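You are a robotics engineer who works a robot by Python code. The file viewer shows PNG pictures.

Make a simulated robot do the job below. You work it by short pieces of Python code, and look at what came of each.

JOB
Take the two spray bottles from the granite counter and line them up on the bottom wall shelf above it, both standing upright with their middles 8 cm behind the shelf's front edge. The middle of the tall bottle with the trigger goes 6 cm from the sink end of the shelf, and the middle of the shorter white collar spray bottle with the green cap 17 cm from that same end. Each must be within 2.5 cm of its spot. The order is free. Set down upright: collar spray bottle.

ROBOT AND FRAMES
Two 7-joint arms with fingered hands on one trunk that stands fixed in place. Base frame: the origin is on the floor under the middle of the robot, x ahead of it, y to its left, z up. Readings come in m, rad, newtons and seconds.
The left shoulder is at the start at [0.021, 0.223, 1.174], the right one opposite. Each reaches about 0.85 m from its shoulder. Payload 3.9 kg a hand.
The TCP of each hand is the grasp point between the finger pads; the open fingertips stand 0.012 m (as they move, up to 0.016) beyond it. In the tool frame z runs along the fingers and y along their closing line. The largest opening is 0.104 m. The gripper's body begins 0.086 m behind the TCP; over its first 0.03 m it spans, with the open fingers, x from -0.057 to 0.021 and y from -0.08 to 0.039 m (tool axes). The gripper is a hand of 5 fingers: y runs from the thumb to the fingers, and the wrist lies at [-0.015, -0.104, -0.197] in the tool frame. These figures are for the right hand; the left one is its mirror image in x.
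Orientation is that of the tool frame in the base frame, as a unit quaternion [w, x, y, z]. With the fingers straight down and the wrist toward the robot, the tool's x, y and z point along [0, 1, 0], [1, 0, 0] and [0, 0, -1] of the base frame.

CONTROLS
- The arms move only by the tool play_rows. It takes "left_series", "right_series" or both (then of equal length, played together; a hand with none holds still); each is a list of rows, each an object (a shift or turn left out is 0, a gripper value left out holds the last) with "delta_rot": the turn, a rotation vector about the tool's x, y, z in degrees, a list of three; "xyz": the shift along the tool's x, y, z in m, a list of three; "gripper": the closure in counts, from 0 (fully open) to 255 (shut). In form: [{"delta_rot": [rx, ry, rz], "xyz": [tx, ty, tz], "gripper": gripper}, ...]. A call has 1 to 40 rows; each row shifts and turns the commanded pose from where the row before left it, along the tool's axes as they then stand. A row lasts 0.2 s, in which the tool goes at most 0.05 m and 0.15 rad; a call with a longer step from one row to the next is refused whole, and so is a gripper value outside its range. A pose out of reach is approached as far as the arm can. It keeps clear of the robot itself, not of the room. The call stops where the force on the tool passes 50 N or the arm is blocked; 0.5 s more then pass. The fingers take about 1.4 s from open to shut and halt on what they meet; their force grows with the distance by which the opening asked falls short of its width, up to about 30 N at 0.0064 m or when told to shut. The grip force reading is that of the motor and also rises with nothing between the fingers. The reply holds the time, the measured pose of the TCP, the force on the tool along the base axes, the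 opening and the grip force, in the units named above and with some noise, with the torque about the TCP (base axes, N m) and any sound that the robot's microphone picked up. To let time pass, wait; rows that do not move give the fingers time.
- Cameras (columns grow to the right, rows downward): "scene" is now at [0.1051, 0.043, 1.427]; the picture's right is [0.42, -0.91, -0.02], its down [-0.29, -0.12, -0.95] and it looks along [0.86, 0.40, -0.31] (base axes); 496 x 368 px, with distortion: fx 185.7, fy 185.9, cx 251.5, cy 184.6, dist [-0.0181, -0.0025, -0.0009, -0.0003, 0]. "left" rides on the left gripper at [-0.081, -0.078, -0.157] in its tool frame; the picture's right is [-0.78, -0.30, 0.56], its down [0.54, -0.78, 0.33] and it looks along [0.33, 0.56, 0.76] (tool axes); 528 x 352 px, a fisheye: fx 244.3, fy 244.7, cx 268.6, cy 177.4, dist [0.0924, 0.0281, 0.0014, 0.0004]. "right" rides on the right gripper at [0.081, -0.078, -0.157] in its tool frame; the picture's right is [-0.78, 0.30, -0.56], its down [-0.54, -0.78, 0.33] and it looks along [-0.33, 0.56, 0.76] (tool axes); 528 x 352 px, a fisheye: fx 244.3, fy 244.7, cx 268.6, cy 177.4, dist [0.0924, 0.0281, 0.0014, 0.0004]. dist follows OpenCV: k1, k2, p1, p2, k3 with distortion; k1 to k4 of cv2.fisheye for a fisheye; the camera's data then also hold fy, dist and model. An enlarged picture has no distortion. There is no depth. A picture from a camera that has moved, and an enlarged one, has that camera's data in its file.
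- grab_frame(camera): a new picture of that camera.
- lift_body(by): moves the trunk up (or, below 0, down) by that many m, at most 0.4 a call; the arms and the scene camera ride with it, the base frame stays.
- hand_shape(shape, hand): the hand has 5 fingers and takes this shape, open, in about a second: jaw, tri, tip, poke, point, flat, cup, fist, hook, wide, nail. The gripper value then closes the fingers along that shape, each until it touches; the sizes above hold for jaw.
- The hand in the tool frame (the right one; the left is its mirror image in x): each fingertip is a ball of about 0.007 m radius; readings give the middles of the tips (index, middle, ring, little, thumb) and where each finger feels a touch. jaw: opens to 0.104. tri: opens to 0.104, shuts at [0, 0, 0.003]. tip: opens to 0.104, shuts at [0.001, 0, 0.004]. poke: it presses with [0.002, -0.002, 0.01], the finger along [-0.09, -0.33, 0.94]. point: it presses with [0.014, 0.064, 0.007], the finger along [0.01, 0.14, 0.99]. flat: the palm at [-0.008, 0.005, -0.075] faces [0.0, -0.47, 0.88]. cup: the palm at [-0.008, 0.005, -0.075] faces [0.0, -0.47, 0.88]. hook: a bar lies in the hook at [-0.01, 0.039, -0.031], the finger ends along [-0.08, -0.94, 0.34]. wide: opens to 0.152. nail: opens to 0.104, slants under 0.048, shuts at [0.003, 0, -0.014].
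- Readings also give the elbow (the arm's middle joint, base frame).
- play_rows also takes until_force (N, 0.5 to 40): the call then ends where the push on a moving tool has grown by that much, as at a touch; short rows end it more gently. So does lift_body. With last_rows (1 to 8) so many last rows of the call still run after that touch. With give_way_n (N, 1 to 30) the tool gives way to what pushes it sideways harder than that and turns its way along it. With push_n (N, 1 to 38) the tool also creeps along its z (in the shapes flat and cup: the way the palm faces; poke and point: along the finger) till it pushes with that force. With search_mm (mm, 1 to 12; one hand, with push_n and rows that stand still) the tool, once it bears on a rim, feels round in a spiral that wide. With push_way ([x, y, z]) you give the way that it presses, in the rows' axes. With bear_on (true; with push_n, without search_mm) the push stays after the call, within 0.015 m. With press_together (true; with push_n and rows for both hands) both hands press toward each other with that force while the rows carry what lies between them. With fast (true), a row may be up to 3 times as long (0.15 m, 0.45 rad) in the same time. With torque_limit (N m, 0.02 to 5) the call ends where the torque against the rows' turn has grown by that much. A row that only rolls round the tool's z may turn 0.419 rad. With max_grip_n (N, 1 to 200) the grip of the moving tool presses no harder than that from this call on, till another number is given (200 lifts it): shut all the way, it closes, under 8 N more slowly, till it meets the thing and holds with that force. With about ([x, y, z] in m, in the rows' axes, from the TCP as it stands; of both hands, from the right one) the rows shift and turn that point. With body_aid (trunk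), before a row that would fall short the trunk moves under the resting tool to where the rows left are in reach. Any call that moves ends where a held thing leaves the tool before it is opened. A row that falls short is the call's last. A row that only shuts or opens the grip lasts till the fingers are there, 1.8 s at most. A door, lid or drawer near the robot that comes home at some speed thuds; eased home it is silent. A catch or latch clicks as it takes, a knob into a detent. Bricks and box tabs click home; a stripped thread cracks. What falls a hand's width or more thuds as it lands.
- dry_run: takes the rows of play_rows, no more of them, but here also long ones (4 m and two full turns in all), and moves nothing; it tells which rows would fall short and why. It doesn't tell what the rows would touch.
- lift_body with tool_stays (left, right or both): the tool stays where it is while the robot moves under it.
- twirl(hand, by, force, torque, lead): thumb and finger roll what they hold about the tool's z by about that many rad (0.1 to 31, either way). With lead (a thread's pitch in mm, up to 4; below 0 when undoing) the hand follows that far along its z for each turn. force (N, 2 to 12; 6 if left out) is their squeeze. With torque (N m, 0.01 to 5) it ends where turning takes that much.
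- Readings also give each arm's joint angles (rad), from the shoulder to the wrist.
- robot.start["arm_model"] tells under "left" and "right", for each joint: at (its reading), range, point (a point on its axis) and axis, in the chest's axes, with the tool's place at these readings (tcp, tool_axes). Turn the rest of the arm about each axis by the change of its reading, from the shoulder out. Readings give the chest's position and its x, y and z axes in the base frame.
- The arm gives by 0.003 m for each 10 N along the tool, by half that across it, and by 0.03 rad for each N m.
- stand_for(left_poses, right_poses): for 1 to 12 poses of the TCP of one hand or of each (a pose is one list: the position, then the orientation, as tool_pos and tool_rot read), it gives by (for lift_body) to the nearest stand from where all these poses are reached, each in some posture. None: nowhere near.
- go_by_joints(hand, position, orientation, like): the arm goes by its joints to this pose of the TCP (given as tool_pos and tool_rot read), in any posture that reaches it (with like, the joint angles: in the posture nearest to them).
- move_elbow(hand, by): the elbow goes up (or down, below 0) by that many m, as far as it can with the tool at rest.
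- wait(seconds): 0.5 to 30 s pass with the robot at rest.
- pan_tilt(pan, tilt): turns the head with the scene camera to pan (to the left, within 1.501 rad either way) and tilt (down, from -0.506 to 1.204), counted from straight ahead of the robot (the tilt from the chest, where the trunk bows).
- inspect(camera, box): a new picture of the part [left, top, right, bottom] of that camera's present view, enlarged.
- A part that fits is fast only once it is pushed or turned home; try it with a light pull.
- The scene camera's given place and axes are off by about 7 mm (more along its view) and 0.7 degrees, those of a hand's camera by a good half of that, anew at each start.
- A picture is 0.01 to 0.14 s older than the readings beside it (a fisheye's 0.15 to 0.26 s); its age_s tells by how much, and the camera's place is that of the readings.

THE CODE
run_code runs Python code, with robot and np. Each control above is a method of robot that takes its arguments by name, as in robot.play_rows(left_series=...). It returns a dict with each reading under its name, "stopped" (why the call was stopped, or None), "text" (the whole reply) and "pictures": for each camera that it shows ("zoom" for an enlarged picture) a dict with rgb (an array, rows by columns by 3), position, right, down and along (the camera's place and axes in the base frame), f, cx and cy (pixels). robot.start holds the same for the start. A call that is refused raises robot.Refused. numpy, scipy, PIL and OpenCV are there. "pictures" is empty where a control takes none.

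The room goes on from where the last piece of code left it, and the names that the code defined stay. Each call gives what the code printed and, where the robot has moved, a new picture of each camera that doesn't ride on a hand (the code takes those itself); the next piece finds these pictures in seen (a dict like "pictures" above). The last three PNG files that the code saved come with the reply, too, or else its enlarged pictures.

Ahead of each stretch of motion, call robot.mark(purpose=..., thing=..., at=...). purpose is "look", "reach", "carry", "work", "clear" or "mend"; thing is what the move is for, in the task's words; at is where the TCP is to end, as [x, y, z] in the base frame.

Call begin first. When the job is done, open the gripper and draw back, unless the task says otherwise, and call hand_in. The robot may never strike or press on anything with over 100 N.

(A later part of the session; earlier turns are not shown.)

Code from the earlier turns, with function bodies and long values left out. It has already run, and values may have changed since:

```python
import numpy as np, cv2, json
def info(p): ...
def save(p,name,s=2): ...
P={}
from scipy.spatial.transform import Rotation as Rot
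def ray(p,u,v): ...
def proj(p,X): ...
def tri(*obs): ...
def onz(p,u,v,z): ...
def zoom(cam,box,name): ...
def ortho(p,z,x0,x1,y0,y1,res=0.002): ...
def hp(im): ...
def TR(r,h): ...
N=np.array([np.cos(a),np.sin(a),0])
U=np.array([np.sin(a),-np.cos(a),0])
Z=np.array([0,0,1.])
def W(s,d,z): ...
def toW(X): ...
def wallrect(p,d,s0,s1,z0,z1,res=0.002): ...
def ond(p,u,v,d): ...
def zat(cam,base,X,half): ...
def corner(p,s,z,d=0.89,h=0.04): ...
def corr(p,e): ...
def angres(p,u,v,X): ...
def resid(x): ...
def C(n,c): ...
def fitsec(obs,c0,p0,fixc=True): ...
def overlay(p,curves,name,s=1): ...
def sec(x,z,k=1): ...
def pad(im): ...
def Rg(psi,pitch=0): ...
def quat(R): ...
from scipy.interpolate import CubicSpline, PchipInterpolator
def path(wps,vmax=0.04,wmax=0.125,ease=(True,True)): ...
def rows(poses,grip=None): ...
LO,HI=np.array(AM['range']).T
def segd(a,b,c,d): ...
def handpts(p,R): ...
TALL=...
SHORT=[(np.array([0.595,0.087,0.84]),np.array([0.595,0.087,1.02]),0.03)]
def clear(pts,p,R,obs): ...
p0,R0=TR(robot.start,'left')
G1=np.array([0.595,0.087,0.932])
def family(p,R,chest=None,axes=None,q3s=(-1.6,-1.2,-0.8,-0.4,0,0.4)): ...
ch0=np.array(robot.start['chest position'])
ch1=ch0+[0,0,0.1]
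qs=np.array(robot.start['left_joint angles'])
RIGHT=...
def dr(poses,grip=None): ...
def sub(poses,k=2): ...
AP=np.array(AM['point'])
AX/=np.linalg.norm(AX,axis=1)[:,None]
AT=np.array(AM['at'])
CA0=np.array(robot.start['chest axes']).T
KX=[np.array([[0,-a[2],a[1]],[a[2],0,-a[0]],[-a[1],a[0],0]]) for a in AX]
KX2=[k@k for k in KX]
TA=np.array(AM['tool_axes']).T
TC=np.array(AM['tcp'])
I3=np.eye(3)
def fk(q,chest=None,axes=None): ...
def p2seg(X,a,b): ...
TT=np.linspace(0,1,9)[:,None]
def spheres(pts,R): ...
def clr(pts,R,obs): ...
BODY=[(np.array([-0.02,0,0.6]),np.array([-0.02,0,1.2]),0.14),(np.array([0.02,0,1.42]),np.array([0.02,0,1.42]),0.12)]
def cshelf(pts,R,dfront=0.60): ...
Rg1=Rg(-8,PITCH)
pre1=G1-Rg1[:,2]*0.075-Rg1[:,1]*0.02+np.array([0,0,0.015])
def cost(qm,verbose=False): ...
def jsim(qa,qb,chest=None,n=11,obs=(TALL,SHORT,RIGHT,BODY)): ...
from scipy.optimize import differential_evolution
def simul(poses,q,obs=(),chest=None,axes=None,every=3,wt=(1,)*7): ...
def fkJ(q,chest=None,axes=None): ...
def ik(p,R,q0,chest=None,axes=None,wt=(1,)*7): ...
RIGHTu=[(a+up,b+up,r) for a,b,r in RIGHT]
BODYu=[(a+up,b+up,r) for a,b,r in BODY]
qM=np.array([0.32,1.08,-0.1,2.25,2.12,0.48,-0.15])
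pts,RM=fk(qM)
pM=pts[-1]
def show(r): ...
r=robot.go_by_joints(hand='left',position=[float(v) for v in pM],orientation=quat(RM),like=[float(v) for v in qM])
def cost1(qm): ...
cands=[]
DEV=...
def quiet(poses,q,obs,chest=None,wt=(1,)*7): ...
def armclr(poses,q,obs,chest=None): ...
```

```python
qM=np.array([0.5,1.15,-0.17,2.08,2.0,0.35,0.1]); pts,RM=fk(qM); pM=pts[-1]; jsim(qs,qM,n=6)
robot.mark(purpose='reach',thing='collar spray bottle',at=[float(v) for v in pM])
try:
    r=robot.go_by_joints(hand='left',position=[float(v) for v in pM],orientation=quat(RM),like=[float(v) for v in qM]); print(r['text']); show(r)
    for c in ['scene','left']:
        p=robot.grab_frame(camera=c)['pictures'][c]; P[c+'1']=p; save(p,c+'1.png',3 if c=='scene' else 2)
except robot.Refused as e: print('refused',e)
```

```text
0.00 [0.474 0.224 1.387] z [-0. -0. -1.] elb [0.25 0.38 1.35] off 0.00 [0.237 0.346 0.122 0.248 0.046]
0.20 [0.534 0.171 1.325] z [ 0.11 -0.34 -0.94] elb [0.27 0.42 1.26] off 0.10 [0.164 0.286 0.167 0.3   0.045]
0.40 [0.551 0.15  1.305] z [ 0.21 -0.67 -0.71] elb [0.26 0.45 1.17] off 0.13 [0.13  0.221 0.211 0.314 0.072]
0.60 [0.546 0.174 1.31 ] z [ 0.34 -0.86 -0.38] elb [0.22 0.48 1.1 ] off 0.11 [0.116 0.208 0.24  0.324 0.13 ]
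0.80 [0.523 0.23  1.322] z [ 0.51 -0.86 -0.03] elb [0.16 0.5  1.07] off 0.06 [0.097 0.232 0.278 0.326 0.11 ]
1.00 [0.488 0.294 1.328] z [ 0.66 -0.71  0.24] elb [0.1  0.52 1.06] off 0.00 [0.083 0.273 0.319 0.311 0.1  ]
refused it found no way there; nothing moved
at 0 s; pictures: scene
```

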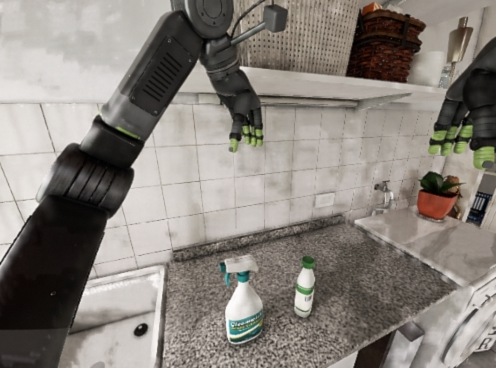

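```python
for pit,ps_mid,pt_mid in [(6,-25,45),(8,-35,35),(12,-40,30),(12,-50,30)]:
    Rg1=Rg(-8,pit); pre1=G1-Rg1[:,2]*0.075-Rg1[:,1]*0.02+np.array([0,0,0.015])
    w=[(p0,R0),(np.array([0.53,0.08,1.17]),Rg(ps_mid,pt_mid)),(np.array([0.52,0.055,1.03]),Rg((ps_mid-8)/2,pit+10)),(pre1,Rg1),(G1,Rg1)]
    ps=path(w); print(pit,ps_mid,pt_mid,len(ps),dr(ps)); simul(ps,qs,[TALL,SHORT,RIGHT,BODY],every=2)
```

```text
6 -25 45 23 left hand would fall short: row 16, 17, 18, 19 (row 16: joint 6, 7 at its end (1 is at the shoulder); short by 0.027 m and 0.105 rad; another posture of the arm reaches the last pose; with body_aid the robot looks for a place from which the rows are in reach)
0 [0.475 0.225 1.385] [ 2.22  0.57 -1.1   1.23  1.38 -1.99  0.62] elb [0.25 0.38 1.34] err 0.000 [0.236 0.344 0.123 0.249 0.046]
2 [0.483 0.21  1.376] [ 2.2   0.55 -1.11  1.27  1.35 -1.98  0.78] elb [0.26 0.38 1.34] err 0.000 [0.23  0.335 0.11  0.243 0.057]
4 [0.497 0.183 1.354] [ 2.15  0.53 -1.13  1.37  1.29 -1.97  1.1 ] elb [0.27 0.37 1.33] err 0.000 [0.211 0.314 0.097 0.23  0.085]
6 [0.509 0.157 1.326] [ 2.09  0.51 -1.15  1.48  1.22 -1.96  1.43] elb [0.28 0.37 1.32] err 0.000 [0.183 0.287 0.087 0.215 0.122]
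8 [0.519 0.131 1.289] [ 2.01  0.49 -1.17  1.61  1.14 -1.97  1.79] elb [0.29 0.36 1.3 ] err 0.000 [0.156 0.248 0.081 0.197 0.158]
10 [0.526 0.107 1.242] [ 1.91  0.47 -1.21  1.75  1.02 -1.98  2.15] elb [0.31 0.36 1.27] err 0.000 [0.104 0.19  0.097 0.179 0.2  ]
12 [0.53  0.084 1.184] [ 1.79  0.44 -1.31  1.9   0.85 -1.99  2.53] elb [0.32 0.34 1.23] err 0.000 [0.058 0.125 0.093 0.173 0.235]
14 [0.527 0.067 1.12 ] [ 1.68  0.4  -1.49  2.03  0.59 -1.99  2.89] elb [0.33 0.33 1.2 ] err 0.000 [0.03  0.067 0.12  0.152 0.27 ]
16 [0.522 0.056 1.058] [ 1.36  0.39 -1.53  2.06  0.07 -1.99  2.98] elb [0.32 0.33 1.1 ] err 0.013 [0.006 0.037 0.185 0.137 0.365]
18 [0.519 0.065 0.986] [ 0.94  0.3  -1.43  1.9  -0.54 -1.98  2.96] elb [0.27 0.3  0.98] err 0.000 [0.041 0.037 0.266 0.123 0.496]
20 [0.555 0.085 0.936] [ 0.7   0.25 -1.22  1.67 -0.8  -1.72  2.98] elb [0.22 0.29 0.92] err 0.000 [0.039 0.041 0.314 0.138 0.538]
22 [0.595 0.087 0.932] [ 0.7   0.2  -1.12  1.53 -0.81 -1.59  2.98] elb [0.23 0.27 0.92] err 0.000 [0.053 0.025 0.314 0.152 0.525]
min [0.006 0.025 0.081 0.12  0.046]
8 -35 35 22 every row is in reach
0 [0.475 0.225 1.385] [ 2.22  0.57 -1.1   1.23  1.38 -1.99  0.62] elb [0.25 0.38 1.34] err 0.000 [0.236 0.344 0.123 0.249 0.046]
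2 [0.484 0.209 1.378] [ 2.19  0.56 -1.09  1.27  1.37 -1.95  0.78] elb [0.26 0.38 1.34] err 0.000 [0.228 0.337 0.116 0.248 0.056]
4 [0.5   0.18  1.357] [ 2.11  0.58 -1.07  1.4   1.33 -1.89  1.1 ] elb [0.27 0.39 1.32] err 0.000 [0.207 0.317 0.109 0.241 0.078]
6 [0.513 0.152 1.325] [ 2.02  0.6  -1.07  1.57  1.26 -1.82  1.46] elb [0.27 0.4  1.29] err 0.000 [0.174 0.28  0.108 0.223 0.121]
8 [0.522 0.125 1.282] [ 1.9   0.62 -1.09  1.77  1.13 -1.76  1.83] elb [0.28 0.4  1.26] err 0.000 [0.148 0.223 0.113 0.196 0.162]
10 [0.528 0.1   1.228] [ 1.77  0.62 -1.15  1.97  0.91 -1.75  2.22] elb [0.29 0.4  1.23] err 0.000 [0.099 0.157 0.139 0.176 0.221]
12 [0.53  0.078 1.164] [ 1.63  0.56 -1.28  2.11  0.59 -1.8   2.59] elb [0.31 0.38 1.18] err 0.000 [0.048 0.089 0.135 0.165 0.275]
14 [0.524 0.061 1.087] [ 1.46  0.47 -1.48  2.15  0.23 -1.89  2.89] elb [0.32 0.35 1.13] err 0.000 [0.019 0.038 0.169 0.135 0.33 ]
16 [0.52  0.057 1.012] [ 1.15  0.37 -1.52  2.02 -0.24 -1.98  2.98] elb [0.3  0.32 1.04] err 0.000 [0.036 0.022 0.233 0.123 0.431]
18 [0.519 0.079 0.955] [ 0.81  0.29 -1.37  1.82 -0.68 -1.93  2.98] elb [0.25 0.3  0.95] err 0.000 [0.029 0.051 0.298 0.123 0.532]
20 [0.581 0.086 0.933] [ 0.75  0.24 -1.2   1.6  -0.73 -1.68  2.98] elb [0.24 0.28 0.93] err 0.000 [0.046 0.039 0.308 0.156 0.524]
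21 [0.595 0.087 0.932] [ 0.75  0.22 -1.18  1.54 -0.73 -1.63  2.98] elb [0.24 0.28 0.93] err 0.000 [0.047 0.025 0.309 0.161 0.52 ]
min [0.011 0.022 0.108 0.123 0.046]
12 -40 30 23 every row is in reach
0 [0.475 0.225 1.385] [ 2.22  0.57 -1.1   1.23  1.38 -1.99  0.62] elb [0.25 0.38 1.34] err 0.000 [0.236 0.344 0.123 0.249 0.046]
2 [0.483 0.211 1.379] [ 2.18  0.58 -1.07  1.27  1.38 -1.94  0.76] elb [0.26 0.39 1.34] err 0.000 [0.228 0.339 0.122 0.251 0.054]
4 [0.497 0.185 1.362] [ 2.09  0.62 -1.03  1.41  1.36 -1.84  1.05] elb [0.26 0.4  1.31] err 0.000 [0.207 0.324 0.121 0.249 0.07 ]
6 [0.51  0.159 1.335] [ 1.99  0.67 -1.01  1.6   1.3  -1.73  1.37] elb [0.27 0.41 1.28] err 0.000 [0.175 0.287 0.123 0.235 0.109]
8 [0.52  0.133 1.297] [ 1.86  0.71 -1.02  1.8   1.17 -1.63  1.72] elb [0.27 0.42 1.25] err 0.000 [0.149 0.234 0.13  0.209 0.147]
10 [0.527 0.108 1.246] [ 1.73  0.71 -1.07  2.    0.93 -1.59  2.1 ] elb [0.28 0.42 1.21] err 0.000 [0.119 0.17  0.151 0.187 0.204]
12 [0.53  0.083 1.179] [ 1.57  0.65 -1.19  2.15  0.59 -1.66  2.49] elb [0.29 0.41 1.17] err 0.000 [0.062 0.096 0.157 0.174 0.279]
14 [0.525 0.064 1.105] [ 1.42  0.54 -1.36  2.18  0.27 -1.79  2.74] elb [0.31 0.38 1.12] err 0.000 [0.028 0.04  0.167 0.143 0.333]
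16 [0.52  0.055 1.029] [ 1.28  0.42 -1.53  2.09 -0.01 -1.93  2.94] elb [0.31 0.34 1.08] err 0.000 [0.015 0.018 0.208 0.127 0.387]
18 [0.52  0.067 0.985] [ 0.95  0.31 -1.39  1.94 -0.46 -1.99  2.89] elb [0.27 0.31 0.98] err 0.000 [0.036 0.036 0.253 0.126 0.492]
20 [0.556 0.084 0.941] [ 0.85  0.29 -1.34  1.72 -0.56 -1.84  2.98] elb [0.26 0.3  0.96] err 0.000 [0.039 0.04  0.293 0.153 0.517]
22 [0.595 0.087 0.932] [ 0.84  0.25 -1.27  1.57 -0.58 -1.71  2.98] elb [0.26 0.29 0.96] err 0.000 [0.036 0.025 0.299 0.173 0.509]
min [0.015 0.018 0.121 0.126 0.046]
12 -50 30 23 every row is in reach
0 [0.475 0.225 1.385] [ 2.22  0.57 -1.1   1.23  1.38 -1.99  0.62] elb [0.25 0.38 1.34] err 0.000 [0.236 0.344 0.123 0.249 0.046]
2 [0.484 0.21  1.377] [ 2.17  0.58 -1.07  1.28  1.39 -1.93  0.76] elb [0.26 0.39 1.33] err 0.000 [0.227 0.337 0.123 0.253 0.056]
4 [0.499 0.181 1.356] [ 2.07  0.63 -1.02  1.43  1.38 -1.81  1.04] elb [0.26 0.4  1.3 ] err 0.000 [0.2   0.317 0.124 0.253 0.072]
6 [0.511 0.153 1.324] [ 1.94  0.69 -0.99  1.63  1.33 -1.66  1.34] elb [0.27 0.42 1.27] err 0.000 [0.163 0.27  0.129 0.241 0.114]
8 [0.522 0.125 1.28 ] [ 1.79  0.74 -0.99  1.84  1.18 -1.52  1.69] elb [0.27 0.43 1.23] err 0.000 [0.136 0.211 0.143 0.219 0.157]
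10 [0.528 0.098 1.223] [ 1.62  0.76 -1.04  2.05  0.9  -1.44  2.07] elb [0.27 0.44 1.19] err 0.000 [0.11  0.14  0.169 0.205 0.223]
12 [0.529 0.075 1.151] [ 1.43  0.7  -1.15  2.19  0.5  -1.49  2.44] elb [0.28 0.42 1.13] err 0.000 [0.034 0.063 0.176 0.178 0.307]
14 [0.523 0.06  1.077] [ 1.27  0.57 -1.31  2.2   0.14 -1.68  2.68] elb [0.29 0.39 1.08] err 0.000 [0.026 0.026 0.191 0.144 0.373]
16 [0.52  0.056 1.015] [ 1.14  0.43 -1.46  2.09 -0.16 -1.87  2.87] elb [0.3  0.34 1.04] err 0.000 [0.036 0.012 0.226 0.126 0.425]
18 [0.52  0.068 0.983] [ 0.97  0.32 -1.42  1.94 -0.44 -1.99  2.92] elb [0.28 0.31 0.99] err 0.000 [0.036 0.036 0.257 0.126 0.486]
20 [0.556 0.084 0.942] [ 0.86  0.28 -1.34  1.72 -0.56 -1.84  2.98] elb [0.26 0.3  0.96] err 0.000 [0.039 0.039 0.292 0.154 0.516]
22 [0.595 0.087 0.932] [ 0.84  0.25 -1.27  1.57 -0.58 -1.71  2.98] elb [0.26 0.29 0.96] err 0.000 [0.036 0.025 0.299 0.173 0.509]
min [0.016 0.012 0.123 0.124 0.046]
at 0 s; pictures: scene
```

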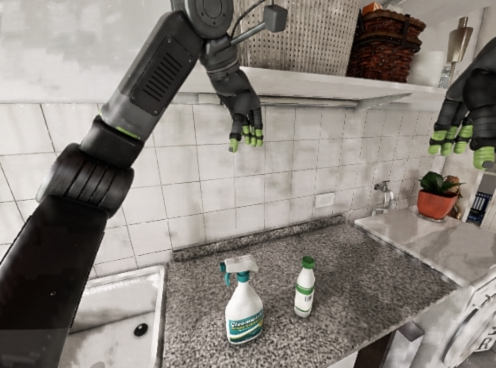

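```python
PITCH=8; Rg1=Rg(-8,PITCH); pre1=G1-Rg1[:,2]*0.075-Rg1[:,1]*0.02+np.array([0,0,0.015])
def jposes(qa,qb,n=8):
    L=[fk(qa+t*(qb-qa)) for t in np.linspace(0,1,n)]; return [(p0,R0)]+[(l[0][-1],l[1]) for l in L[1:]]
for qm in [[0.5,1.15,-0.17,2.08,2.0,0.5,0.1],[0.75,1.1,-0.45,2.1,2.3,0.6,-0.2],[1.3,1.2,-1.05,2.05,2.3,0.7,0.0],[1.0,1.0,-0.7,2.05,2.5,0.7,-0.4],[1.7,1.3,-1.45,2.05,2.1,0.7,0.2]]:
    qm=np.array(qm); ps=path(jposes(qs,qm),ease=(True,False)); print(qm,len(ps),ps[-1][0].round(3),ps[-1][1][:,2].round(2))
    for wt in [(1,)*7,(2,2,2,1.5,1,1,1)]: print('   ',quiet(ps,qs,[TALL,RIGHT],wt=wt))
    rest=path([ps[-1],(np.array([0.515,0.055,1.19]),Rg(-28,0)),(np.array([0.515,0.05,1.05]),Rg(-14,0)),(pre1,Rg(-8,-5)),(G1,Rg(-8,-10))],vmax=0.06,wmax=0.2,ease=(False,False))
    print('   ',dr(ps+rest[1:]))
```

```text
[ 0.5   1.15 -0.17  2.08  2.    0.5   0.1 ] 21 [0.483 0.32  1.348] [ 0.69 -0.63  0.36]
    (array([ 0.5491,  0.4712,  0.2722,  2.0801,  0.9421, -0.2677,  0.7247]), array([0.076 , 0.1233, 0.0414]), np.float64(0.00019300635138397982), array([0.7508, 0.8726, 1.4684, 0.4331, 1.1441, 0.0208, 2.2773]), np.float64(0.28710670506538594))
    (array([ 0.4737,  0.8062,  0.0864,  2.0802,  2.4581,  0.1901, -0.5783]), array([0.0832, 0.1233, 0.0414]), np.float64(0.0001872353116530649), array([0.7507, 0.9681, 1.4683, 0.4331, 0.1914, 0.0209, 2.3843]), np.float64(0.2524238247903049))
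    left hand would fall short: row 23 (row 23: joint 5 at its end (1 is at the shoulder); short by 0.009 m and 0.035 rad; another posture of the arm reaches the last pose; with body_aid the robot looks for a place from which the rows are in reach)
[ 0.75  1.1  -0.45  2.1   2.3   0.6  -0.2 ] 22 [0.511 0.28  1.339] [ 0.72 -0.62  0.32]
    (array([ 0.6327,  0.268 ,  0.226 ,  2.1001,  0.6664, -0.4445,  0.8266]), array([0.0328, 0.1233, 0.0461]), np.float64(0.00019794753509385), array([0.7508, 0.6694, 1.4684, 0.4132, 1.1424, 0.0208, 2.1753]), np.float64(0.263475298546304))
    (array([ 0.6594,  0.9818, -0.2879,  2.1001,  2.3877,  0.5022, -0.3816]), array([0.0522, 0.1233, 0.0461]), np.float64(0.00019539624074350906), array([0.7507, 0.9681, 1.4683, 0.4131, 0.2867, 0.0209, 2.3847]), np.float64(0.18554029965518432))
    every row is in reach
[ 1.3   1.2  -1.05  2.05  2.3   0.7   0.  ] 21 [0.524 0.248 1.361] [ 0.68 -0.68  0.29]
    (array([ 0.7244,  0.3321,  0.1112,  2.0501,  0.6043, -0.449 ,  0.9559]), array([0.0273, 0.1233, 0.0461]), np.float64(0.00018671463572316458), array([0.7508, 0.7335, 1.4684, 0.4632, 1.2655, 0.0208, 2.046 ]), np.float64(0.20923836364260806))
    (array([ 1.4572,  1.2251, -1.2391,  2.0501,  2.2859,  0.7488,  0.0647]), array([0.0607, 0.1233, 0.0461]), np.float64(0.00016986949377805591), array([0.7507, 0.9681, 1.3265, 0.4632, 0.5764, 0.0209, 2.3847]), np.float64(0.18475654369743805))
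    left hand would fall short: row 31 (row 31: joint 7 at its end (1 is at the shoulder); short by 0.049 m and 0.052 rad; another posture of the arm reaches the last pose; with body_aid the robot looks for a place from which the rows are in reach)
[ 1.    1.   -0.7   2.05  2.5   0.7  -0.4 ] 24 [0.549 0.239 1.335] [ 0.75 -0.6   0.26]
    (array([ 0.7222,  0.1043,  0.1636,  2.0501,  0.4638, -0.5546,  0.8491]), array([-0.001 ,  0.1075,  0.0461]), np.float64(0.000160685351686832), array([0.7508, 0.5058, 1.4684, 0.4632, 1.1508, 0.0208, 2.1529]), np.float64(0.24866200835879448))
    (array([ 1.0481,  1.0282, -0.7671,  2.05  ,  2.484 ,  0.7247, -0.3503]), array([0.037 , 0.1074, 0.0461]), np.float64(0.00018315539649884805), array([0.7507, 0.9681, 1.4683, 0.4633, 0.3784, 0.0209, 2.3847]), np.float64(0.13941807667370804))
    every row is in reach
[ 1.7   1.3  -1.45  2.05  2.1   0.7   0.2 ] 19 [0.496 0.248 1.388] [ 0.64 -0.72  0.27]
    (array([ 0.7503,  0.5346,  0.0565,  2.0501,  0.7705, -0.3236,  0.8864]), array([0.0626, 0.1233, 0.0441]), np.float64(6.349791739085543e-05), array([0.7508, 0.9361, 1.4684, 0.4632, 1.3771, 0.0208, 2.1155]), np.float64(0.21152664472689398))
    (array([ 0.7539,  0.7361, -0.0857,  2.0501,  0.1733, -0.2183,  1.6224]), array([0.0781, 0.1233, 0.0441]), np.float64(0.00013998777041343747), array([0.7507, 0.9681, 1.4683, 0.4632, 1.1692, 0.0209, 1.3796]), np.float64(0.4614007330648746))
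    left hand would fall short: row 30 (row 30: joint 7 at its end (1 is at the shoulder); short by 0.049 m and 0.052 rad; another posture of the arm reaches the last pose; with body_aid the robot looks for a place from which the rows are in reach)
at 0 s; pictures: scene
```

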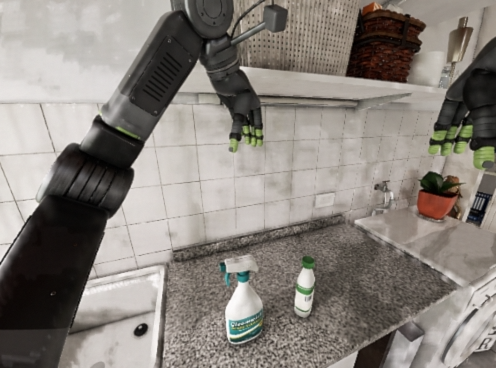

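```python
qm=np.array([0.75,1.1,-0.45,2.1,2.3,0.6,-0.2]); ps=path(jposes(qs,qm),ease=(True,False))
rest=path([ps[-1],(np.array([0.515,0.055,1.19]),Rg(-28,0)),(np.array([0.515,0.05,1.05]),Rg(-14,6)),(pre1,Rg1),(G1,Rg1)])
for wt in [(1,)*7,(1.4,1.4,1.4,1.2,1,1,1),(2,2,2,1.5,1,1,1)]: simul(ps+rest[1:],qs,[TALL,SHORT,RIGHT,BODY],every=3,wt=wt)
```

```text
0 [0.475 0.225 1.385] [ 2.22  0.57 -1.1   1.23  1.38 -1.99  0.62] elb [0.25 0.38 1.34] err 0.000 [0.236 0.344 0.123 0.249 0.046]
3 [0.504 0.192 1.359] [ 2.08  0.61 -1.01  1.31  1.44 -1.78  0.55] elb [0.27 0.4  1.31] err 0.000 [0.206 0.314 0.129 0.267 0.052]
6 [0.529 0.146 1.334] [ 1.86  0.66 -0.88  1.42  1.53 -1.47  0.44] elb [0.28 0.41 1.25] err 0.000 [0.168 0.285 0.157 0.285 0.055]
9 [0.533 0.114 1.33 ] [ 1.62  0.7  -0.73  1.54  1.63 -1.14  0.34] elb [0.28 0.43 1.19] err 0.000 [0.136 0.239 0.156 0.283 0.062]
12 [0.529 0.112 1.339] [ 1.35  0.74 -0.56  1.67  1.71 -0.8   0.23] elb [0.27 0.44 1.13] err 0.000 [0.104 0.223 0.16  0.288 0.108]
15 [0.522 0.141 1.357] [ 1.09  0.76 -0.39  1.81  1.71 -0.45  0.23] elb [0.24 0.44 1.07] err 0.000 [0.08  0.233 0.2   0.294 0.109]
18 [0.517 0.204 1.359] [ 0.8   0.66 -0.13  1.96  1.12 -0.25  0.71] elb [0.22 0.42 1.  ] err 0.000 [0.055 0.249 0.236 0.284 0.094]
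21 [0.511 0.28  1.339] [ 0.63  0.27  0.23  2.1   0.67 -0.44  0.83] elb [0.21 0.31 0.92] err 0.000 [0.033 0.265 0.295 0.192 0.091]
24 [0.512 0.213 1.323] [ 0.68 -0.17  0.18  2.26  0.21 -0.78  0.92] elb [0.23 0.17 0.93] err 0.000 [0.039 0.219 0.226 0.104 0.123]
27 [0.514 0.115 1.276] [ 0.59 -0.38 -0.19  2.29 -0.49 -1.02  1.4 ] elb [0.2  0.1  0.93] err 0.000 [0.087 0.179 0.144 0.038 0.204]
30 [0.515 0.054 1.182] [ 0.43 -0.38 -0.44  2.21 -0.78 -1.18  1.74] elb [0.15 0.09 0.9 ] err 0.000 [ 0.059  0.083  0.156 -0.004  0.32 ]
33 [0.515 0.05  1.065] [ 0.18 -0.37 -0.54  2.02 -1.22 -1.08  2.13] elb [0.08 0.1  0.88] err 0.000 [ 0.058  0.034  0.214 -0.06   0.432]
36 [0.52  0.079 0.953] [ 0.09 -0.27 -0.5   1.82 -1.41 -1.06  2.5 ] elb [0.05 0.13 0.86] err 0.000 [ 0.029  0.051  0.298 -0.054  0.535]
39 [0.595 0.087 0.932] [ 0.28 -0.26 -0.4   1.54 -1.37 -1.    2.62] elb [0.12 0.13 0.87] err 0.000 [ 0.052  0.025  0.309 -0.011  0.52 ]
min [ 0.023  0.025  0.123 -0.065  0.046]
0 [0.475 0.225 1.385] [ 2.22  0.57 -1.1   1.23  1.38 -1.99  0.62] elb [0.25 0.38 1.34] err 0.000 [0.236 0.344 0.123 0.249 0.046]
3 [0.504 0.192 1.359] [ 2.1   0.62 -1.06  1.31  1.47 -1.76  0.56] elb [0.26 0.4  1.31] err 0.000 [0.213 0.314 0.129 0.267 0.052]
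6 [0.529 0.146 1.334] [ 1.92  0.69 -0.99  1.42  1.6  -1.4   0.44] elb [0.27 0.42 1.27] err 0.000 [0.171 0.285 0.157 0.285 0.055]
9 [0.533 0.114 1.33 ] [ 1.73  0.78 -0.92  1.54  1.75 -1.03  0.32] elb [0.26 0.44 1.22] err 0.000 [0.158 0.239 0.156 0.283 0.062]
12 [0.529 0.112 1.339] [ 1.51  0.87 -0.84  1.67  1.92 -0.62  0.17] elb [0.24 0.46 1.17] err 0.000 [0.133 0.223 0.16  0.288 0.108]
15 [0.522 0.141 1.357] [ 1.26  0.94 -0.71  1.81  2.08 -0.22  0.  ] elb [0.22 0.48 1.12] err 0.000 [0.104 0.233 0.2   0.294 0.109]
18 [0.517 0.204 1.359] [ 1.01  1.03 -0.59  1.96  2.12  0.2  -0.02] elb [0.18 0.5  1.09] err 0.000 [0.076 0.249 0.236 0.3   0.094]
21 [0.511 0.28  1.339] [ 0.84  1.17 -0.59  2.1   2.27  0.67 -0.11] elb [0.13 0.52 1.09] err 0.000 [0.052 0.265 0.295 0.297 0.091]
24 [0.512 0.213 1.323] [ 0.98  0.95 -0.71  2.26  2.68  1.   -0.54] elb [0.19 0.48 1.07] err 0.000 [0.055 0.219 0.226 0.224 0.123]
27 [0.514 0.115 1.276] [ 1.09  0.52 -0.86  2.29  2.77  1.54 -0.7 ] elb [0.28 0.37 1.04] err 0.000 [0.038 0.179 0.144 0.144 0.204]
30 [0.515 0.054 1.182] [ 1.01  0.31 -1.    2.21  2.71  1.76 -0.61] elb [0.29 0.31 1.  ] err 0.000 [0.046 0.083 0.156 0.116 0.32 ]
33 [0.515 0.05  1.065] [ 0.85  0.23 -1.19  2.02  2.45  1.89 -0.47] elb [0.26 0.28 0.96] err 0.000 [0.058 0.034 0.214 0.114 0.432]
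36 [0.52  0.079 0.953] [ 0.71  0.27 -1.27  1.82  2.37  1.86 -0.24] elb [0.23 0.29 0.93] err 0.000 [0.029 0.051 0.298 0.119 0.535]
39 [0.595 0.087 0.932] [ 0.78  0.23 -1.22  1.54  2.45  1.66 -0.13] elb [0.25 0.28 0.94] err 0.000 [0.043 0.025 0.309 0.165 0.52 ]
min [0.029 0.025 0.123 0.114 0.046]
0 [0.475 0.225 1.385] [ 2.22  0.57 -1.1   1.23  1.38 -1.99  0.62] elb [0.25 0.38 1.34] err 0.000 [0.236 0.344 0.123 0.249 0.046]
3 [0.504 0.192 1.359] [ 2.12  0.62 -1.09  1.31  1.49 -1.74  0.56] elb [0.26 0.4  1.32] err 0.000 [0.213 0.314 0.129 0.267 0.052]
6 [0.529 0.146 1.334] [ 1.97  0.71 -1.07  1.42  1.65 -1.36  0.44] elb [0.26 0.42 1.27] err 0.000 [0.171 0.285 0.157 0.285 0.055]
9 [0.533 0.114 1.33 ] [ 1.81  0.82 -1.06  1.54  1.83 -0.95  0.3 ] elb [0.25 0.45 1.23] err 0.000 [0.158 0.239 0.156 0.283 0.062]
12 [0.529 0.112 1.339] [ 1.64  0.93 -1.03  1.67  2.07 -0.53  0.09] elb [0.23 0.48 1.19] err 0.000 [0.147 0.223 0.16  0.288 0.108]
15 [0.522 0.141 1.357] [ 1.37  1.01 -0.87  1.81  2.47 -0.15 -0.33] elb [0.21 0.49 1.14] err 0.000 [0.11  0.233 0.2   0.294 0.109]
18 [0.517 0.204 1.359] [ 0.92  0.95 -0.44  1.96  2.51  0.12 -0.48] elb [0.19 0.48 1.06] err 0.000 [0.072 0.249 0.236 0.3   0.094]
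21 [0.511 0.28  1.339] [ 0.66  0.98 -0.29  2.1   2.39  0.5  -0.38] elb [0.15 0.49 1.03] err 0.000 [0.052 0.265 0.295 0.293 0.091]
24 [0.512 0.213 1.323] [ 0.82  0.8  -0.48  2.26  2.73  0.92 -0.76] elb [0.2  0.45 1.02] err 0.000 [0.05  0.219 0.226 0.224 0.123]
27 [0.514 0.115 1.276] [ 0.96  0.4  -0.71  2.29  2.71  1.47 -0.86] elb [0.27 0.34 1.  ] err 0.000 [0.042 0.179 0.144 0.144 0.204]
30 [0.515 0.054 1.182] [ 0.89  0.23 -0.88  2.21  2.63  1.69 -0.75] elb [0.27 0.28 0.97] err 0.000 [0.059 0.083 0.156 0.116 0.32 ]
33 [0.515 0.05  1.065] [ 0.73  0.18 -1.07  2.02  2.34  1.79 -0.58] elb [0.24 0.26 0.93] err 0.000 [0.058 0.034 0.214 0.109 0.432]
36 [0.52  0.079 0.953] [ 0.61  0.23 -1.14  1.82  2.26  1.77 -0.32] elb [0.2  0.28 0.91] err 0.000 [0.029 0.051 0.298 0.109 0.535]
39 [0.595 0.087 0.932] [ 0.69  0.19 -1.09  1.54  2.34  1.58 -0.21] elb [0.23 0.27 0.92] err 0.000 [0.052 0.025 0.309 0.151 0.52 ]
min [0.029 0.025 0.123 0.106 0.046]
at 0 s; pictures: none, as the robot has not moved
```

```python
import time
from scipy.special import comb
def bfk(Q,chest,CA):
    n=len(Q); R=np.broadcast_to(CA,(n,3,3)).copy(); t=np.broadcast_to(chest,(n,3)).copy(); pts=np.empty((n,8,3)); ax=np.empty((n,7,3))
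    for i in range(7):
        pts[:,i]=R@AP[i]+t; ax[:,i]=R@AX[i]; th=(Q[:,i]-AT[i])[:,None,None]; R=R@(I3+np.sin(th)*KX[i]+(1-np.cos(th))*KX2[i]); t=pts[:,i]-R@AP[i]
    pts[:,7]=R@TC+t
    J=np.concatenate([np.cross(ax,pts[:,7:8]-pts[:,:7]),0.3*ax],2).transpose(0,2,1)
    return pts,R@TA,J
HL=handpts(np.zeros(3),I3)
def bsph(pts,R,held=None):
    p=pts[:,7]; h=np.einsum('nij,kj->nki',R,HL)+p[:,None]
    fa=pts[:,3:4]+TT[None]*(pts[:,5:6]-pts[:,3:4]); wr=pts[:,5:6]+TT[None,::2]*((p+R@np.array([0.015,-0.03,-0.1]))[:,None]-pts[:,5:6])
    X=[h,fa,wr]; r=[np.zeros(len(HL)),np.full(9,0.06),np.full(5,0.05)]
    if held is not None: X.append(np.einsum('nij,kj->nki',R,held[:,:3])+p[:,None]); r.append(held[:,3])
    return np.concatenate(X,1),np.concatenate(r)
def bcaps(X,r,obs):
    out=np.full(len(X),9.)
    for a,b,rr in obs:
        ab=b-a; t=np.clip(((X-a)@ab)/(ab@ab+1e-12),0,1); out=np.minimum(out,(np.linalg.norm(X-a-t[...,None]*ab,axis=2)-r-rr).min(1))
    return out
def bbox(X,r,boxes):
    w=X@np.c_[U,N,Z]; out=np.full(len(X),9.)
    for lo,hi in boxes:
        q=np.maximum(np.array(lo)-w,w-np.array(hi)); out=np.minimum(out,(np.linalg.norm(np.maximum(q,0),axis=2)+np.minimum(q.max(2),0)-r).min(1))
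    return out
SHELF=[([-0.08,0.60,1.5],[1.3,0.9,1.57]),([0.19,0.60,1.5],[1.3,0.9,2.0]),([-2,0.89,0],[2,1.2,3])]
COUNTER=[([-0.8,0.31,0.5],[1.0,0.9,0.842])]
def bez(Cp,n):
    k=Cp.shape[-2]-1; t=np.linspace(0,1,n)[:,None]; B=comb(k,np.arange(k+1))*t**np.arange(k+1)*(1-t)**(k-np.arange(k+1)); return B@Cp
def evalpaths(Cp,Rref,q0,chest,CA,checks,wts,held=None,n=44,lim=0.15,verbose=False,extra=None):
    Y=bez(Cp,n); m=len(Cp); Pp=Y[...,:3]; RRm=(Rot.from_matrix(Rref)*Rot.from_rotvec(Y[...,3:].reshape(-1,3))).as_matrix().reshape(m,n,3,3)
    dp=np.linalg.norm(np.diff(Pp,axis=1),axis=2); dth=np.arccos(np.clip((np.einsum('mnij,mnij->mn',RRm[:,1:],RRm[:,:-1])-1)/2,-1,1))
    ds=np.maximum(dp/0.04,dth/0.125); cost=0.5*ds.sum(1)+0.3*(dp/0.04+dth/0.125).sum(1)+150*(np.diff(Y*[1,1,1,.3,.3,.3],2,axis=1)**2).sum((1,2))*n/4
    k=len(wts); Wi=np.repeat(1/np.array(wts,float)**2,m,0); Q=np.tile(q0,(k*m,1)); pen=np.zeros(k*m); m0=np.minimum(q0-LO,HI-q0)
    for i in range(1,n):
        p=np.tile(Pp[:,i],(k,1)); R=np.tile(RRm[:,i],(k,1,1)); Qo=Q
        for it in range(2):
            pts,Rr,J=bfk(Q,chest,CA); E=R@Rr.transpose(0,2,1)
            e=np.c_[p-pts[:,7],0.15*np.c_[E[:,2,1]-E[:,1,2],E[:,0,2]-E[:,2,0],E[:,1,0]-E[:,0,1]]]
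            Jw=J*Wi[:,None]; Q=Q+np.clip((Jw.transpose(0,2,1)@np.linalg.solve(Jw@J.transpose(0,2,1)+2e-5*np.eye(6),e[...,None]))[...,0],-.4,.4)
        t=i/(n-1); dsi=np.tile(ds[:,i-1],k)
        pen+=20*np.maximum(0,np.minimum(lim,m0+t)-np.minimum(Q-LO,HI-Q)).sum(1)+10*np.maximum(0,np.abs(Q-Qo).max(1)-0.27*dsi)+100*np.maximum(0,np.linalg.norm(e,axis=1)-0.004)+0.5*np.abs(Q-Qo).sum(1)
        X,r=bsph(pts,Rr,held); cl=[]
        for kind,obs,mg in checks:
            c=(bcaps if kind=='c' else bbox)(X,r,obs); cl.append(c); pen+=150*np.maximum(0,(mg(t) if callable(mg) else mg)-c)
        if verbose and (i%4==0 or i==n-1): print(i,Pp[0,i].round(3),'W',toW(Pp[0,i])[:2].round(3),'z',RRm[0,i][:,2].round(2),[Q[j*m].round(2).tolist() for j in ((0,k-1) if k>1 else (0,))],np.array(cl).min(1).round(3))
    pen=pen.reshape(k,m); cost=cost+0.5*pen.mean(0)+0.5*pen.max(0)
    if extra is not None: cost=cost+extra(Pp,RRm,Q.reshape(k,m,7))
    return cost
def optimise(C0,free,sig,args,iters=40,pop=120,seed=0,tmax=50,**kw):
    rng=np.random.default_rng(seed); mu=C0[free].copy(); d=len(mu); Cv=np.diag(sig[free]**2); best=(1e9,None); t0=time.time()
    for it in range(iters):
        Xs=rng.multivariate_normal(mu,Cv,pop); Xs[0]=mu; Cp=np.repeat(C0[None],pop,0); Cp[:,free]=Xs
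        c=evalpaths(Cp,*args,**kw); o=np.argsort(c)[:pop//4]; w=np.log(len(o)+.5)-np.log(np.arange(1,len(o)+1)); w/=w.sum()
        if c[o[0]]<best[0]: best=(c[o[0]],Cp[o[0]].copy())
        D=Xs[o]-mu; Cv=0.72*Cv+0.28*(D.T*w)@D; mu=w@Xs[o]
        if time.time()-t0>tmax: break
    print('iters',it+1,'cost',best[0]); return best[1]
def cp(p,R,Rref): return np.r_[p,Rot.from_matrix(Rref.T@R).as_rotvec()]
def bposes(Cp,Rref,n=30):
    Y=bez(Cp,n); return [(y[:3],Rref@Rot.from_rotvec(y[3:]).as_matrix()) for y in Y]
Rref=Rg(-40,20); WTS=[(1,)*7,(1.4,1.4,1.4,1.2,1,1,1),(2.2,2.2,2.2,1.5,1,1,1)]
C0=np.array([cp(p0,R0,Rref),cp([0.54,0.1,1.32],Rg(-75,55)@Rot.from_rotvec([0,0,0]).as_matrix(),Rref),cp([0.53,0.1,1.36],Rg(-75,0),Rref),cp([0.52,0.4,1.42],Rg(-40,-40),Rref),cp([0.52,0.05,1.3],Rg(-25,-10),Rref),cp([0.51,0.03,1.1],Rg(-18,5),Rref),cp(pre1+[-0.01,-0.01,0.03],Rg1,Rref),cp(pre1,Rg1,Rref)])
free=np.zeros(C0.shape,bool); free[1:-1]=True; sig=np.tile([.05,.07,.05,.25,.25,.25],(len(C0),1))
chk=[('c',TALL,lambda t:0.05 if t<0.8 else 0.05-0.11*(t-0.8)),('c',SHORT,0.035),('c',RIGHT,0.07),('c',BODY,0.03),('b',SHELF,0.04),('b',COUNTER,0.02)]
argsA=(Rref,qs,ch0,CA0,chk,WTS)
CA_=optimise(C0,free,sig,argsA,iters=80,extra=lambda P_,R_,Q:30*np.maximum(0,0.8-Q[...,5]).max(0))
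print(evalpaths(CA_[None],*argsA,verbose=True))
```

```text
iters 59 cost 122.87544292595072
4 [0.505 0.208 1.348] W [0.21  0.504] z [ 0.12 -0.1  -0.99] [[2.08, 0.66, -1.06, 1.42, 1.35, -1.79, 0.72], [2.11, 0.67, -1.11, 1.42, 1.38, -1.76, 0.72]] [0.202 0.312 0.13  0.258 0.057 0.403]
8 [0.529 0.184 1.308] W [0.244 0.505] z [ 0.25 -0.19 -0.95] [[1.92, 0.74, -1.03, 1.62, 1.28, -1.57, 0.83], [1.99, 0.76, -1.13, 1.62, 1.33, -1.51, 0.84]] [0.147 0.274 0.144 0.256 0.092 0.36 ]
12 [0.543 0.161 1.279] W [0.27  0.498] z [ 0.35 -0.27 -0.9 ] [[1.81, 0.78, -1.03, 1.77, 1.15, -1.4, 0.97], [1.9, 0.82, -1.16, 1.77, 1.21, -1.33, 1.0]] [0.112 0.231 0.158 0.246 0.13  0.33 ]
16 [0.547 0.142 1.258] W [0.286 0.487] z [ 0.44 -0.33 -0.83] [[1.71, 0.81, -1.04, 1.9, 1.0, -1.29, 1.13], [1.83, 0.85, -1.2, 1.9, 1.05, -1.21, 1.18]] [0.088 0.199 0.174 0.236 0.165 0.306]
20 [0.543 0.125 1.235] W [0.296 0.472] z [ 0.51 -0.39 -0.77] [[1.61, 0.84, -1.04, 2.03, 0.83, -1.2, 1.28], [1.76, 0.89, -1.23, 2.03, 0.86, -1.12, 1.37]] [0.066 0.165 0.177 0.227 0.202 0.282]
24 [0.532 0.105 1.207] W [0.302 0.451] z [ 0.56 -0.44 -0.7 ] [[1.48, 0.86, -1.05, 2.15, 0.61, -1.13, 1.43], [1.67, 0.91, -1.28, 2.15, 0.62, -1.05, 1.56]] [0.052 0.133 0.186 0.218 0.246 0.254]
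28 [0.517 0.08  1.173] W [0.309 0.422] z [ 0.61 -0.49 -0.62] [[1.34, 0.84, -1.08, 2.25, 0.34, -1.1, 1.57], [1.57, 0.9, -1.34, 2.25, 0.32, -1.05, 1.76]] [0.058 0.106 0.202 0.188 0.286 0.219]
32 [0.501 0.054 1.138] W [0.316 0.393] z [ 0.65 -0.52 -0.55] [[1.17, 0.77, -1.12, 2.32, 0.03, -1.15, 1.71], [1.45, 0.83, -1.42, 2.32, 0.01, -1.15, 1.95]] [0.05  0.095 0.201 0.158 0.318 0.176]
36 [0.49  0.038 1.099] W [0.32  0.374] z [ 0.72 -0.53 -0.45] [[0.98, 0.65, -1.16, 2.32, -0.33, -1.29, 1.88], [1.31, 0.71, -1.52, 2.32, -0.3, -1.38, 2.17]] [0.049 0.068 0.225 0.124 0.339 0.117]
40 [0.496 0.046 1.039] W [0.318 0.383] z [ 0.86 -0.44 -0.28] [[0.71, 0.45, -1.17, 2.17, -0.75, -1.5, 2.23], [1.14, 0.52, -1.61, 2.17, -0.55, -1.75, 2.56]] [0.051 0.036 0.263 0.098 0.369 0.04 ]
43 [0.519 0.078 0.957] W [0.312 0.422] z [ 0.98 -0.14 -0.14] [[0.52, 0.18, -1.05, 1.83, -0.96, -1.7, 2.75], [1.0, 0.3, -1.58, 1.83, -0.47, -2.04, 3.16]] [ 0.026  0.054  0.298  0.093  0.405 -0.012]
[37.5891]
at 0 s; pictures: none, as the robot has not moved
```

```python
PITCH=13; Rg1=Rg(-9,PITCH); G1=np.array([0.595,0.0872,0.932]); pre1=G1-Rg1[:,2]*0.065-Rg1[:,1]*0.012+np.array([0,0,0.004])
C0=CA_.copy(); C0[-1]=cp(pre1,Rg1,Rref)
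WTS=[(1,)*7,(1.5,1.5,1.5,1.2,1,1,1)]
chk=[('c',TALL,lambda t:0.06 if t<0.8 else 0.06-0.15*(t-0.8)),('c',SHORT,0.035),('c',RIGHT,0.07),('c',BODY,0.03),('b',SHELF,0.04),('b',COUNTER,0.02)]
argsA=(Rref,qs,ch0,CA0,chk,WTS)
CA_=optimise(C0,free,sig*0.7,argsA,iters=90,lim=0.2)
print(evalpaths(CA_[None],*argsA,verbose=True))
psA=path(bposes(CA_,Rref)); print(len(psA),dr(psA+[(G1,Rg1)]))
```

```text
iters 69 cost 35.13425540442477
4 [0.495 0.192 1.355] W [0.214 0.486] z [ 0.1  -0.11 -0.99] [[2.1, 0.62, -1.05, 1.41, 1.37, -1.83, 0.78], [2.12, 0.63, -1.08, 1.41, 1.39, -1.81, 0.78]] [0.208 0.315 0.112 0.248 0.069 0.412]
8 [0.509 0.164 1.33 ] W [0.244 0.476] z [ 0.17 -0.21 -0.96] [[2.0, 0.66, -1.03, 1.55, 1.34, -1.69, 0.89], [2.03, 0.67, -1.08, 1.55, 1.37, -1.65, 0.9]] [0.171 0.292 0.11  0.242 0.091 0.384]
12 [0.517 0.142 1.313] W [0.265 0.466] z [ 0.22 -0.27 -0.94] [[1.93, 0.67, -1.02, 1.64, 1.29, -1.59, 0.98], [1.98, 0.69, -1.09, 1.64, 1.33, -1.54, 0.99]] [0.15  0.275 0.11  0.234 0.112 0.366]
16 [0.523 0.13  1.301] W [0.278 0.462] z [ 0.27 -0.32 -0.91] [[1.87, 0.69, -1.01, 1.71, 1.24, -1.51, 1.04], [1.93, 0.71, -1.1, 1.71, 1.28, -1.46, 1.06]] [0.136 0.253 0.116 0.229 0.128 0.351]
20 [0.53  0.123 1.288] W [0.288 0.461] z [ 0.31 -0.37 -0.88] [[1.81, 0.72, -1.01, 1.78, 1.19, -1.42, 1.09], [1.88, 0.75, -1.1, 1.78, 1.23, -1.36, 1.11]] [0.124 0.231 0.128 0.229 0.143 0.335]
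24 [0.532 0.113 1.275] W [0.296 0.456] z [ 0.36 -0.43 -0.82] [[1.73, 0.76, -0.99, 1.87, 1.11, -1.3, 1.16], [1.82, 0.8, -1.11, 1.87, 1.15, -1.23, 1.19]] [0.109 0.207 0.146 0.227 0.161 0.313]
28 [0.527 0.093 1.261] W [0.306 0.438] z [ 0.44 -0.53 -0.73] [[1.62, 0.8, -0.98, 2.0, 0.95, -1.17, 1.31], [1.73, 0.84, -1.12, 2.0, 0.97, -1.09, 1.37]] [0.099 0.179 0.168 0.218 0.197 0.285]
32 [0.513 0.065 1.239] W [0.317 0.409] z [ 0.53 -0.62 -0.58] [[1.45, 0.79, -0.97, 2.18, 0.59, -1.11, 1.6], [1.6, 0.84, -1.15, 2.18, 0.59, -1.04, 1.72]] [0.091 0.153 0.168 0.202 0.244 0.245]
36 [0.5   0.041 1.194] W [0.325 0.382] z [ 0.66 -0.64 -0.38] [[1.19, 0.66, -1.02, 2.31, 0.03, -1.27, 1.94], [1.39, 0.74, -1.24, 2.31, 0.03, -1.26, 2.13]] [0.05  0.13  0.176 0.146 0.291 0.172]
40 [0.504 0.046 1.094] W [0.324 0.389] z [ 0.85 -0.49 -0.2 ] [[0.84, 0.44, -1.14, 2.22, -0.61, -1.54, 2.29], [1.11, 0.52, -1.41, 2.22, -0.49, -1.69, 2.52]] [0.044 0.044 0.227 0.106 0.37  0.067]
43 [0.531 0.085 0.951] W [0.315 0.436] z [ 0.96 -0.15 -0.22] [[0.6, 0.23, -1.07, 1.84, -0.81, -1.74, 2.72], [0.89, 0.33, -1.41, 1.84, -0.51, -1.94, 2.99]] [0.022 0.052 0.292 0.112 0.39  0.002]
[32.7003]
22 every row is in reach
at 0 s; pictures: scene
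```

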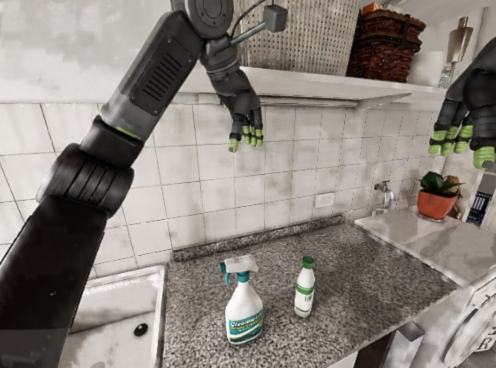

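```python
q=qs.copy()
for dz in np.linspace(0,0.1,6): q,e=ik(p0,R0,q,ch0+[0,0,dz])
qsu=q; print(qsu)
PITCH=8; Rg1=Rg(-9,PITCH); pre1=G1-Rg1[:,2]*0.065-Rg1[:,1]*0.012+np.array([0,0,0.004])
# seed: joint-space spline through the straight wrist
qpre,e=ik(pre1,Rg1,np.array([0.3,0.05,-0.75,1.5,1.9,1.3,-0.3]),ch1); print(qpre,e)
qmid=np.array([0.75,1.0,-0.65,2.0,2.25,0.1,0.0])
sp=CubicSpline([0,0.55,1],[qsu,qmid,qpre],bc_type='natural'); L=[fk(sp(t),ch1) for t in np.linspace(0,1,44)]
Yt=np.array([cp(l[0][-1],l[1],Rref) for l in L]); Bm=bez(np.eye(8),44); e0,e1=cp(p0,R0,Rref),cp(pre1,Rg1,Rref)
C0=np.vstack([e0,np.linalg.solve(Bm[:,1:-1].T@Bm[:,1:-1]+1e-4*np.eye(6),Bm[:,1:-1].T@(Yt-np.outer(Bm[:,0],e0)-np.outer(Bm[:,-1],e1))+1e-4*Yt[[6,12,18,25,31,37]]),e1])
WTS=[(1,)*7,(1.6,1.6,1.6,1.2,1,1,1)]
chk=[('c',TALL,lambda t:0.06 if t<0.8 else 0.06-0.15*(t-0.8)),('c',SHORT,0.035),('c',RIGHTu,0.07),('c',BODYu,0.03),('b',SHELF,0.04),('b',COUNTER,0.025)]
argsA=(Rref,qsu,ch1,CA0,chk,WTS)
print(evalpaths(C0[None],*argsA,verbose=True))
CAp=optimise(C0,free,sig*0.7,argsA,iters=90,extra=lambda P_,R_,Q:200*np.maximum(0,0.8-Q[...,5]).max(0))
print(evalpaths(CAp[None],*argsA,verbose=True)); print(len(path(bposes(CAp,Rref))))
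```

```text
[ 2.0064  0.7418 -1.0905  1.607   1.3938 -1.885   0.7954]
[ 0.2395  0.0448 -0.7835  1.5314  1.8813  1.2861 -0.1921] 0.000102556741951834
4 [0.478 0.174 1.331] W [0.214 0.461] z [-0.03 -0.25 -0.97] [[1.74, 0.84, -0.95, 1.72, 1.58, -1.55, 0.64], [1.81, 0.87, -1.06, 1.72, 1.63, -1.49, 0.63]] [0.179 0.283 0.197 0.265 0.067 0.415]
8 [0.464 0.135 1.31 ] W [0.232 0.423] z [-0.06 -0.52 -0.85] [[1.48, 0.92, -0.82, 1.82, 1.76, -1.21, 0.49], [1.63, 0.99, -1.03, 1.82, 1.85, -1.1, 0.46]] [0.135 0.249 0.201 0.265 0.061 0.359]
12 [0.455 0.114 1.312] W [0.241 0.402] z [-0.05 -0.76 -0.65] [[1.22, 0.97, -0.69, 1.91, 1.9, -0.89, 0.37], [1.46, 1.08, -1.02, 1.91, 2.08, -0.73, 0.27]] [0.128 0.25  0.174 0.275 0.092 0.314]
16 [0.463 0.113 1.32 ] W [0.248 0.407] z [ 0.03 -0.91 -0.41] [[0.99, 0.99, -0.58, 1.97, 1.97, -0.57, 0.29], [1.28, 1.13, -0.98, 1.97, 2.33, -0.39, 0.03]] [0.135 0.235 0.176 0.291 0.137 0.276]
20 [0.49  0.129 1.318] W [0.255 0.438] z [ 0.18 -0.97 -0.18] [[0.81, 0.98, -0.53, 2.0, 1.94, -0.25, 0.3], [1.0, 1.11, -0.81, 2.0, 2.63, -0.12, -0.3]] [0.108 0.215 0.213 0.301 0.163 0.247]
24 [0.529 0.155 1.292] W [0.265 0.484] z [ 0.38 -0.93  0.  ] [[0.89, 1.07, -0.86, 2.0, 1.97, 0.23, 0.35], [0.68, 0.95, -0.56, 2.0, 2.64, 0.09, -0.43]] [0.052 0.177 0.267 0.29  0.159 0.222]
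28 [0.568 0.18  1.237] W [0.274 0.529] z [ 0.59 -0.8   0.1 ] [[0.83, 1.0, -0.97, 1.95, 2.14, 0.56, 0.18], [0.49, 0.74, -0.46, 1.95, 2.46, 0.29, -0.41]] [-0.013  0.123  0.307  0.258  0.209  0.157]
32 [0.592 0.191 1.158] W [0.284 0.554] z [ 0.77 -0.63  0.12] [[0.72, 0.84, -1.02, 1.87, 2.2, 0.85, 0.08], [0.37, 0.54, -0.45, 1.87, 2.23, 0.5, -0.33]] [-0.067  0.055  0.362  0.209  0.248  0.108]
36 [0.593 0.176 1.068] W [0.294 0.544] z [ 0.89 -0.44  0.06] [[0.61, 0.63, -1.05, 1.76, 2.2, 1.11, 0.02], [0.29, 0.35, -0.52, 1.76, 2.04, 0.74, -0.26]] [-0.043  0.004  0.393  0.15   0.265  0.075]
40 [0.565 0.132 0.988] W [0.306 0.493] z [ 0.96 -0.27 -0.05] [[0.52, 0.39, -1.08, 1.63, 2.18, 1.36, -0.03], [0.23, 0.15, -0.63, 1.63, 1.9, 1.01, -0.22]] [-0.006  0.015  0.397  0.083  0.326  0.068]
43 [0.53  0.085 0.945] W [0.314 0.435] z [ 0.98 -0.15 -0.14] [[0.46, 0.2, -1.11, 1.53, 2.14, 1.55, -0.07], [0.19, -0.0, -0.71, 1.53, 1.82, 1.22, -0.21]] [0.029 0.05  0.396 0.029 0.387 0.045]
[277.5637]
iters 79 cost 29.747481147442688
4 [0.488 0.227 1.319] W [0.185 0.505] z [ 0.14 -0.34 -0.93] [[1.66, 1.05, -0.93, 1.87, 1.48, -1.37, 0.77], [1.74, 1.08, -1.05, 1.87, 1.51, -1.32, 0.78]] [0.163 0.301 0.247 0.279 0.061 0.393]
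8 [0.501 0.211 1.279] W [0.205 0.503] z [ 0.23 -0.65 -0.72] [[1.29, 1.23, -0.86, 1.97, 1.6, -0.76, 0.67], [1.49, 1.27, -1.11, 1.97, 1.65, -0.68, 0.66]] [0.091 0.259 0.303 0.311 0.094 0.347]
12 [0.5   0.186 1.263] W [0.222 0.485] z [ 0.26 -0.85 -0.46] [[1.02, 1.27, -0.84, 2.01, 1.79, -0.29, 0.51], [1.3, 1.32, -1.16, 2.01, 1.96, -0.2, 0.4]] [0.061 0.208 0.291 0.318 0.168 0.322]
16 [0.485 0.156 1.262] W [0.233 0.453] z [ 0.28 -0.94 -0.22] [[0.97, 1.26, -0.96, 2.11, 1.86, 0.08, 0.5], [0.85, 1.23, -0.82, 2.11, 2.36, 0.03, -0.02]] [0.071 0.189 0.27  0.293 0.197 0.298]
20 [0.463 0.122 1.261] W [0.242 0.414] z [ 0.33 -0.94 -0.05] [[1.05, 1.22, -1.2, 2.23, 2.14, 0.42, 0.24], [0.73, 1.14, -0.82, 2.23, 2.34, 0.29, -0.03]] [0.061 0.191 0.248 0.243 0.22  0.266]
24 [0.446 0.086 1.246] W [0.255 0.377] z [ 0.41 -0.91  0.05] [[1.01, 1.08, -1.29, 2.34, 2.28, 0.73, 0.01], [0.69, 1.0, -0.92, 2.34, 2.39, 0.59, -0.2]] [0.066 0.189 0.236 0.182 0.257 0.23 ]
28 [0.442 0.054 1.211] W [0.274 0.351] z [ 0.54 -0.84  0.08] [[0.91, 0.88, -1.36, 2.35, 2.28, 1.04, -0.16], [0.62, 0.8, -1.04, 2.35, 2.31, 0.88, -0.34]] [0.06  0.151 0.247 0.126 0.304 0.177]
32 [0.452 0.034 1.156] W [0.295 0.344] z [ 0.69 -0.72  0.07] [[0.79, 0.66, -1.4, 2.25, 2.22, 1.3, -0.24], [0.54, 0.59, -1.13, 2.25, 2.18, 1.11, -0.38]] [0.061 0.094 0.287 0.089 0.357 0.129]
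36 [0.474 0.034 1.086] W [0.311 0.359] z [ 0.83 -0.56  0.02] [[0.68, 0.49, -1.39, 2.05, 2.19, 1.48, -0.2], [0.48, 0.44, -1.17, 2.05, 2.1, 1.31, -0.31]] [0.071 0.039 0.339 0.08  0.415 0.1  ]
40 [0.503 0.057 1.01 ] W [0.315 0.396] z [ 0.93 -0.36 -0.07] [[0.6, 0.36, -1.34, 1.81, 2.22, 1.59, -0.1], [0.46, 0.32, -1.16, 1.81, 2.11, 1.46, -0.19]] [0.045 0.036 0.366 0.088 0.421 0.086]
43 [0.53  0.085 0.945] W [0.314 0.435] z [ 0.98 -0.15 -0.14] [[0.57, 0.24, -1.26, 1.53, 2.26, 1.65, 0.01], [0.47, 0.21, -1.13, 1.53, 2.16, 1.56, -0.06]] [0.028 0.051 0.397 0.097 0.388 0.044]
[29.7475]
26
at 0 s; pictures: none, as the robot has not moved
```

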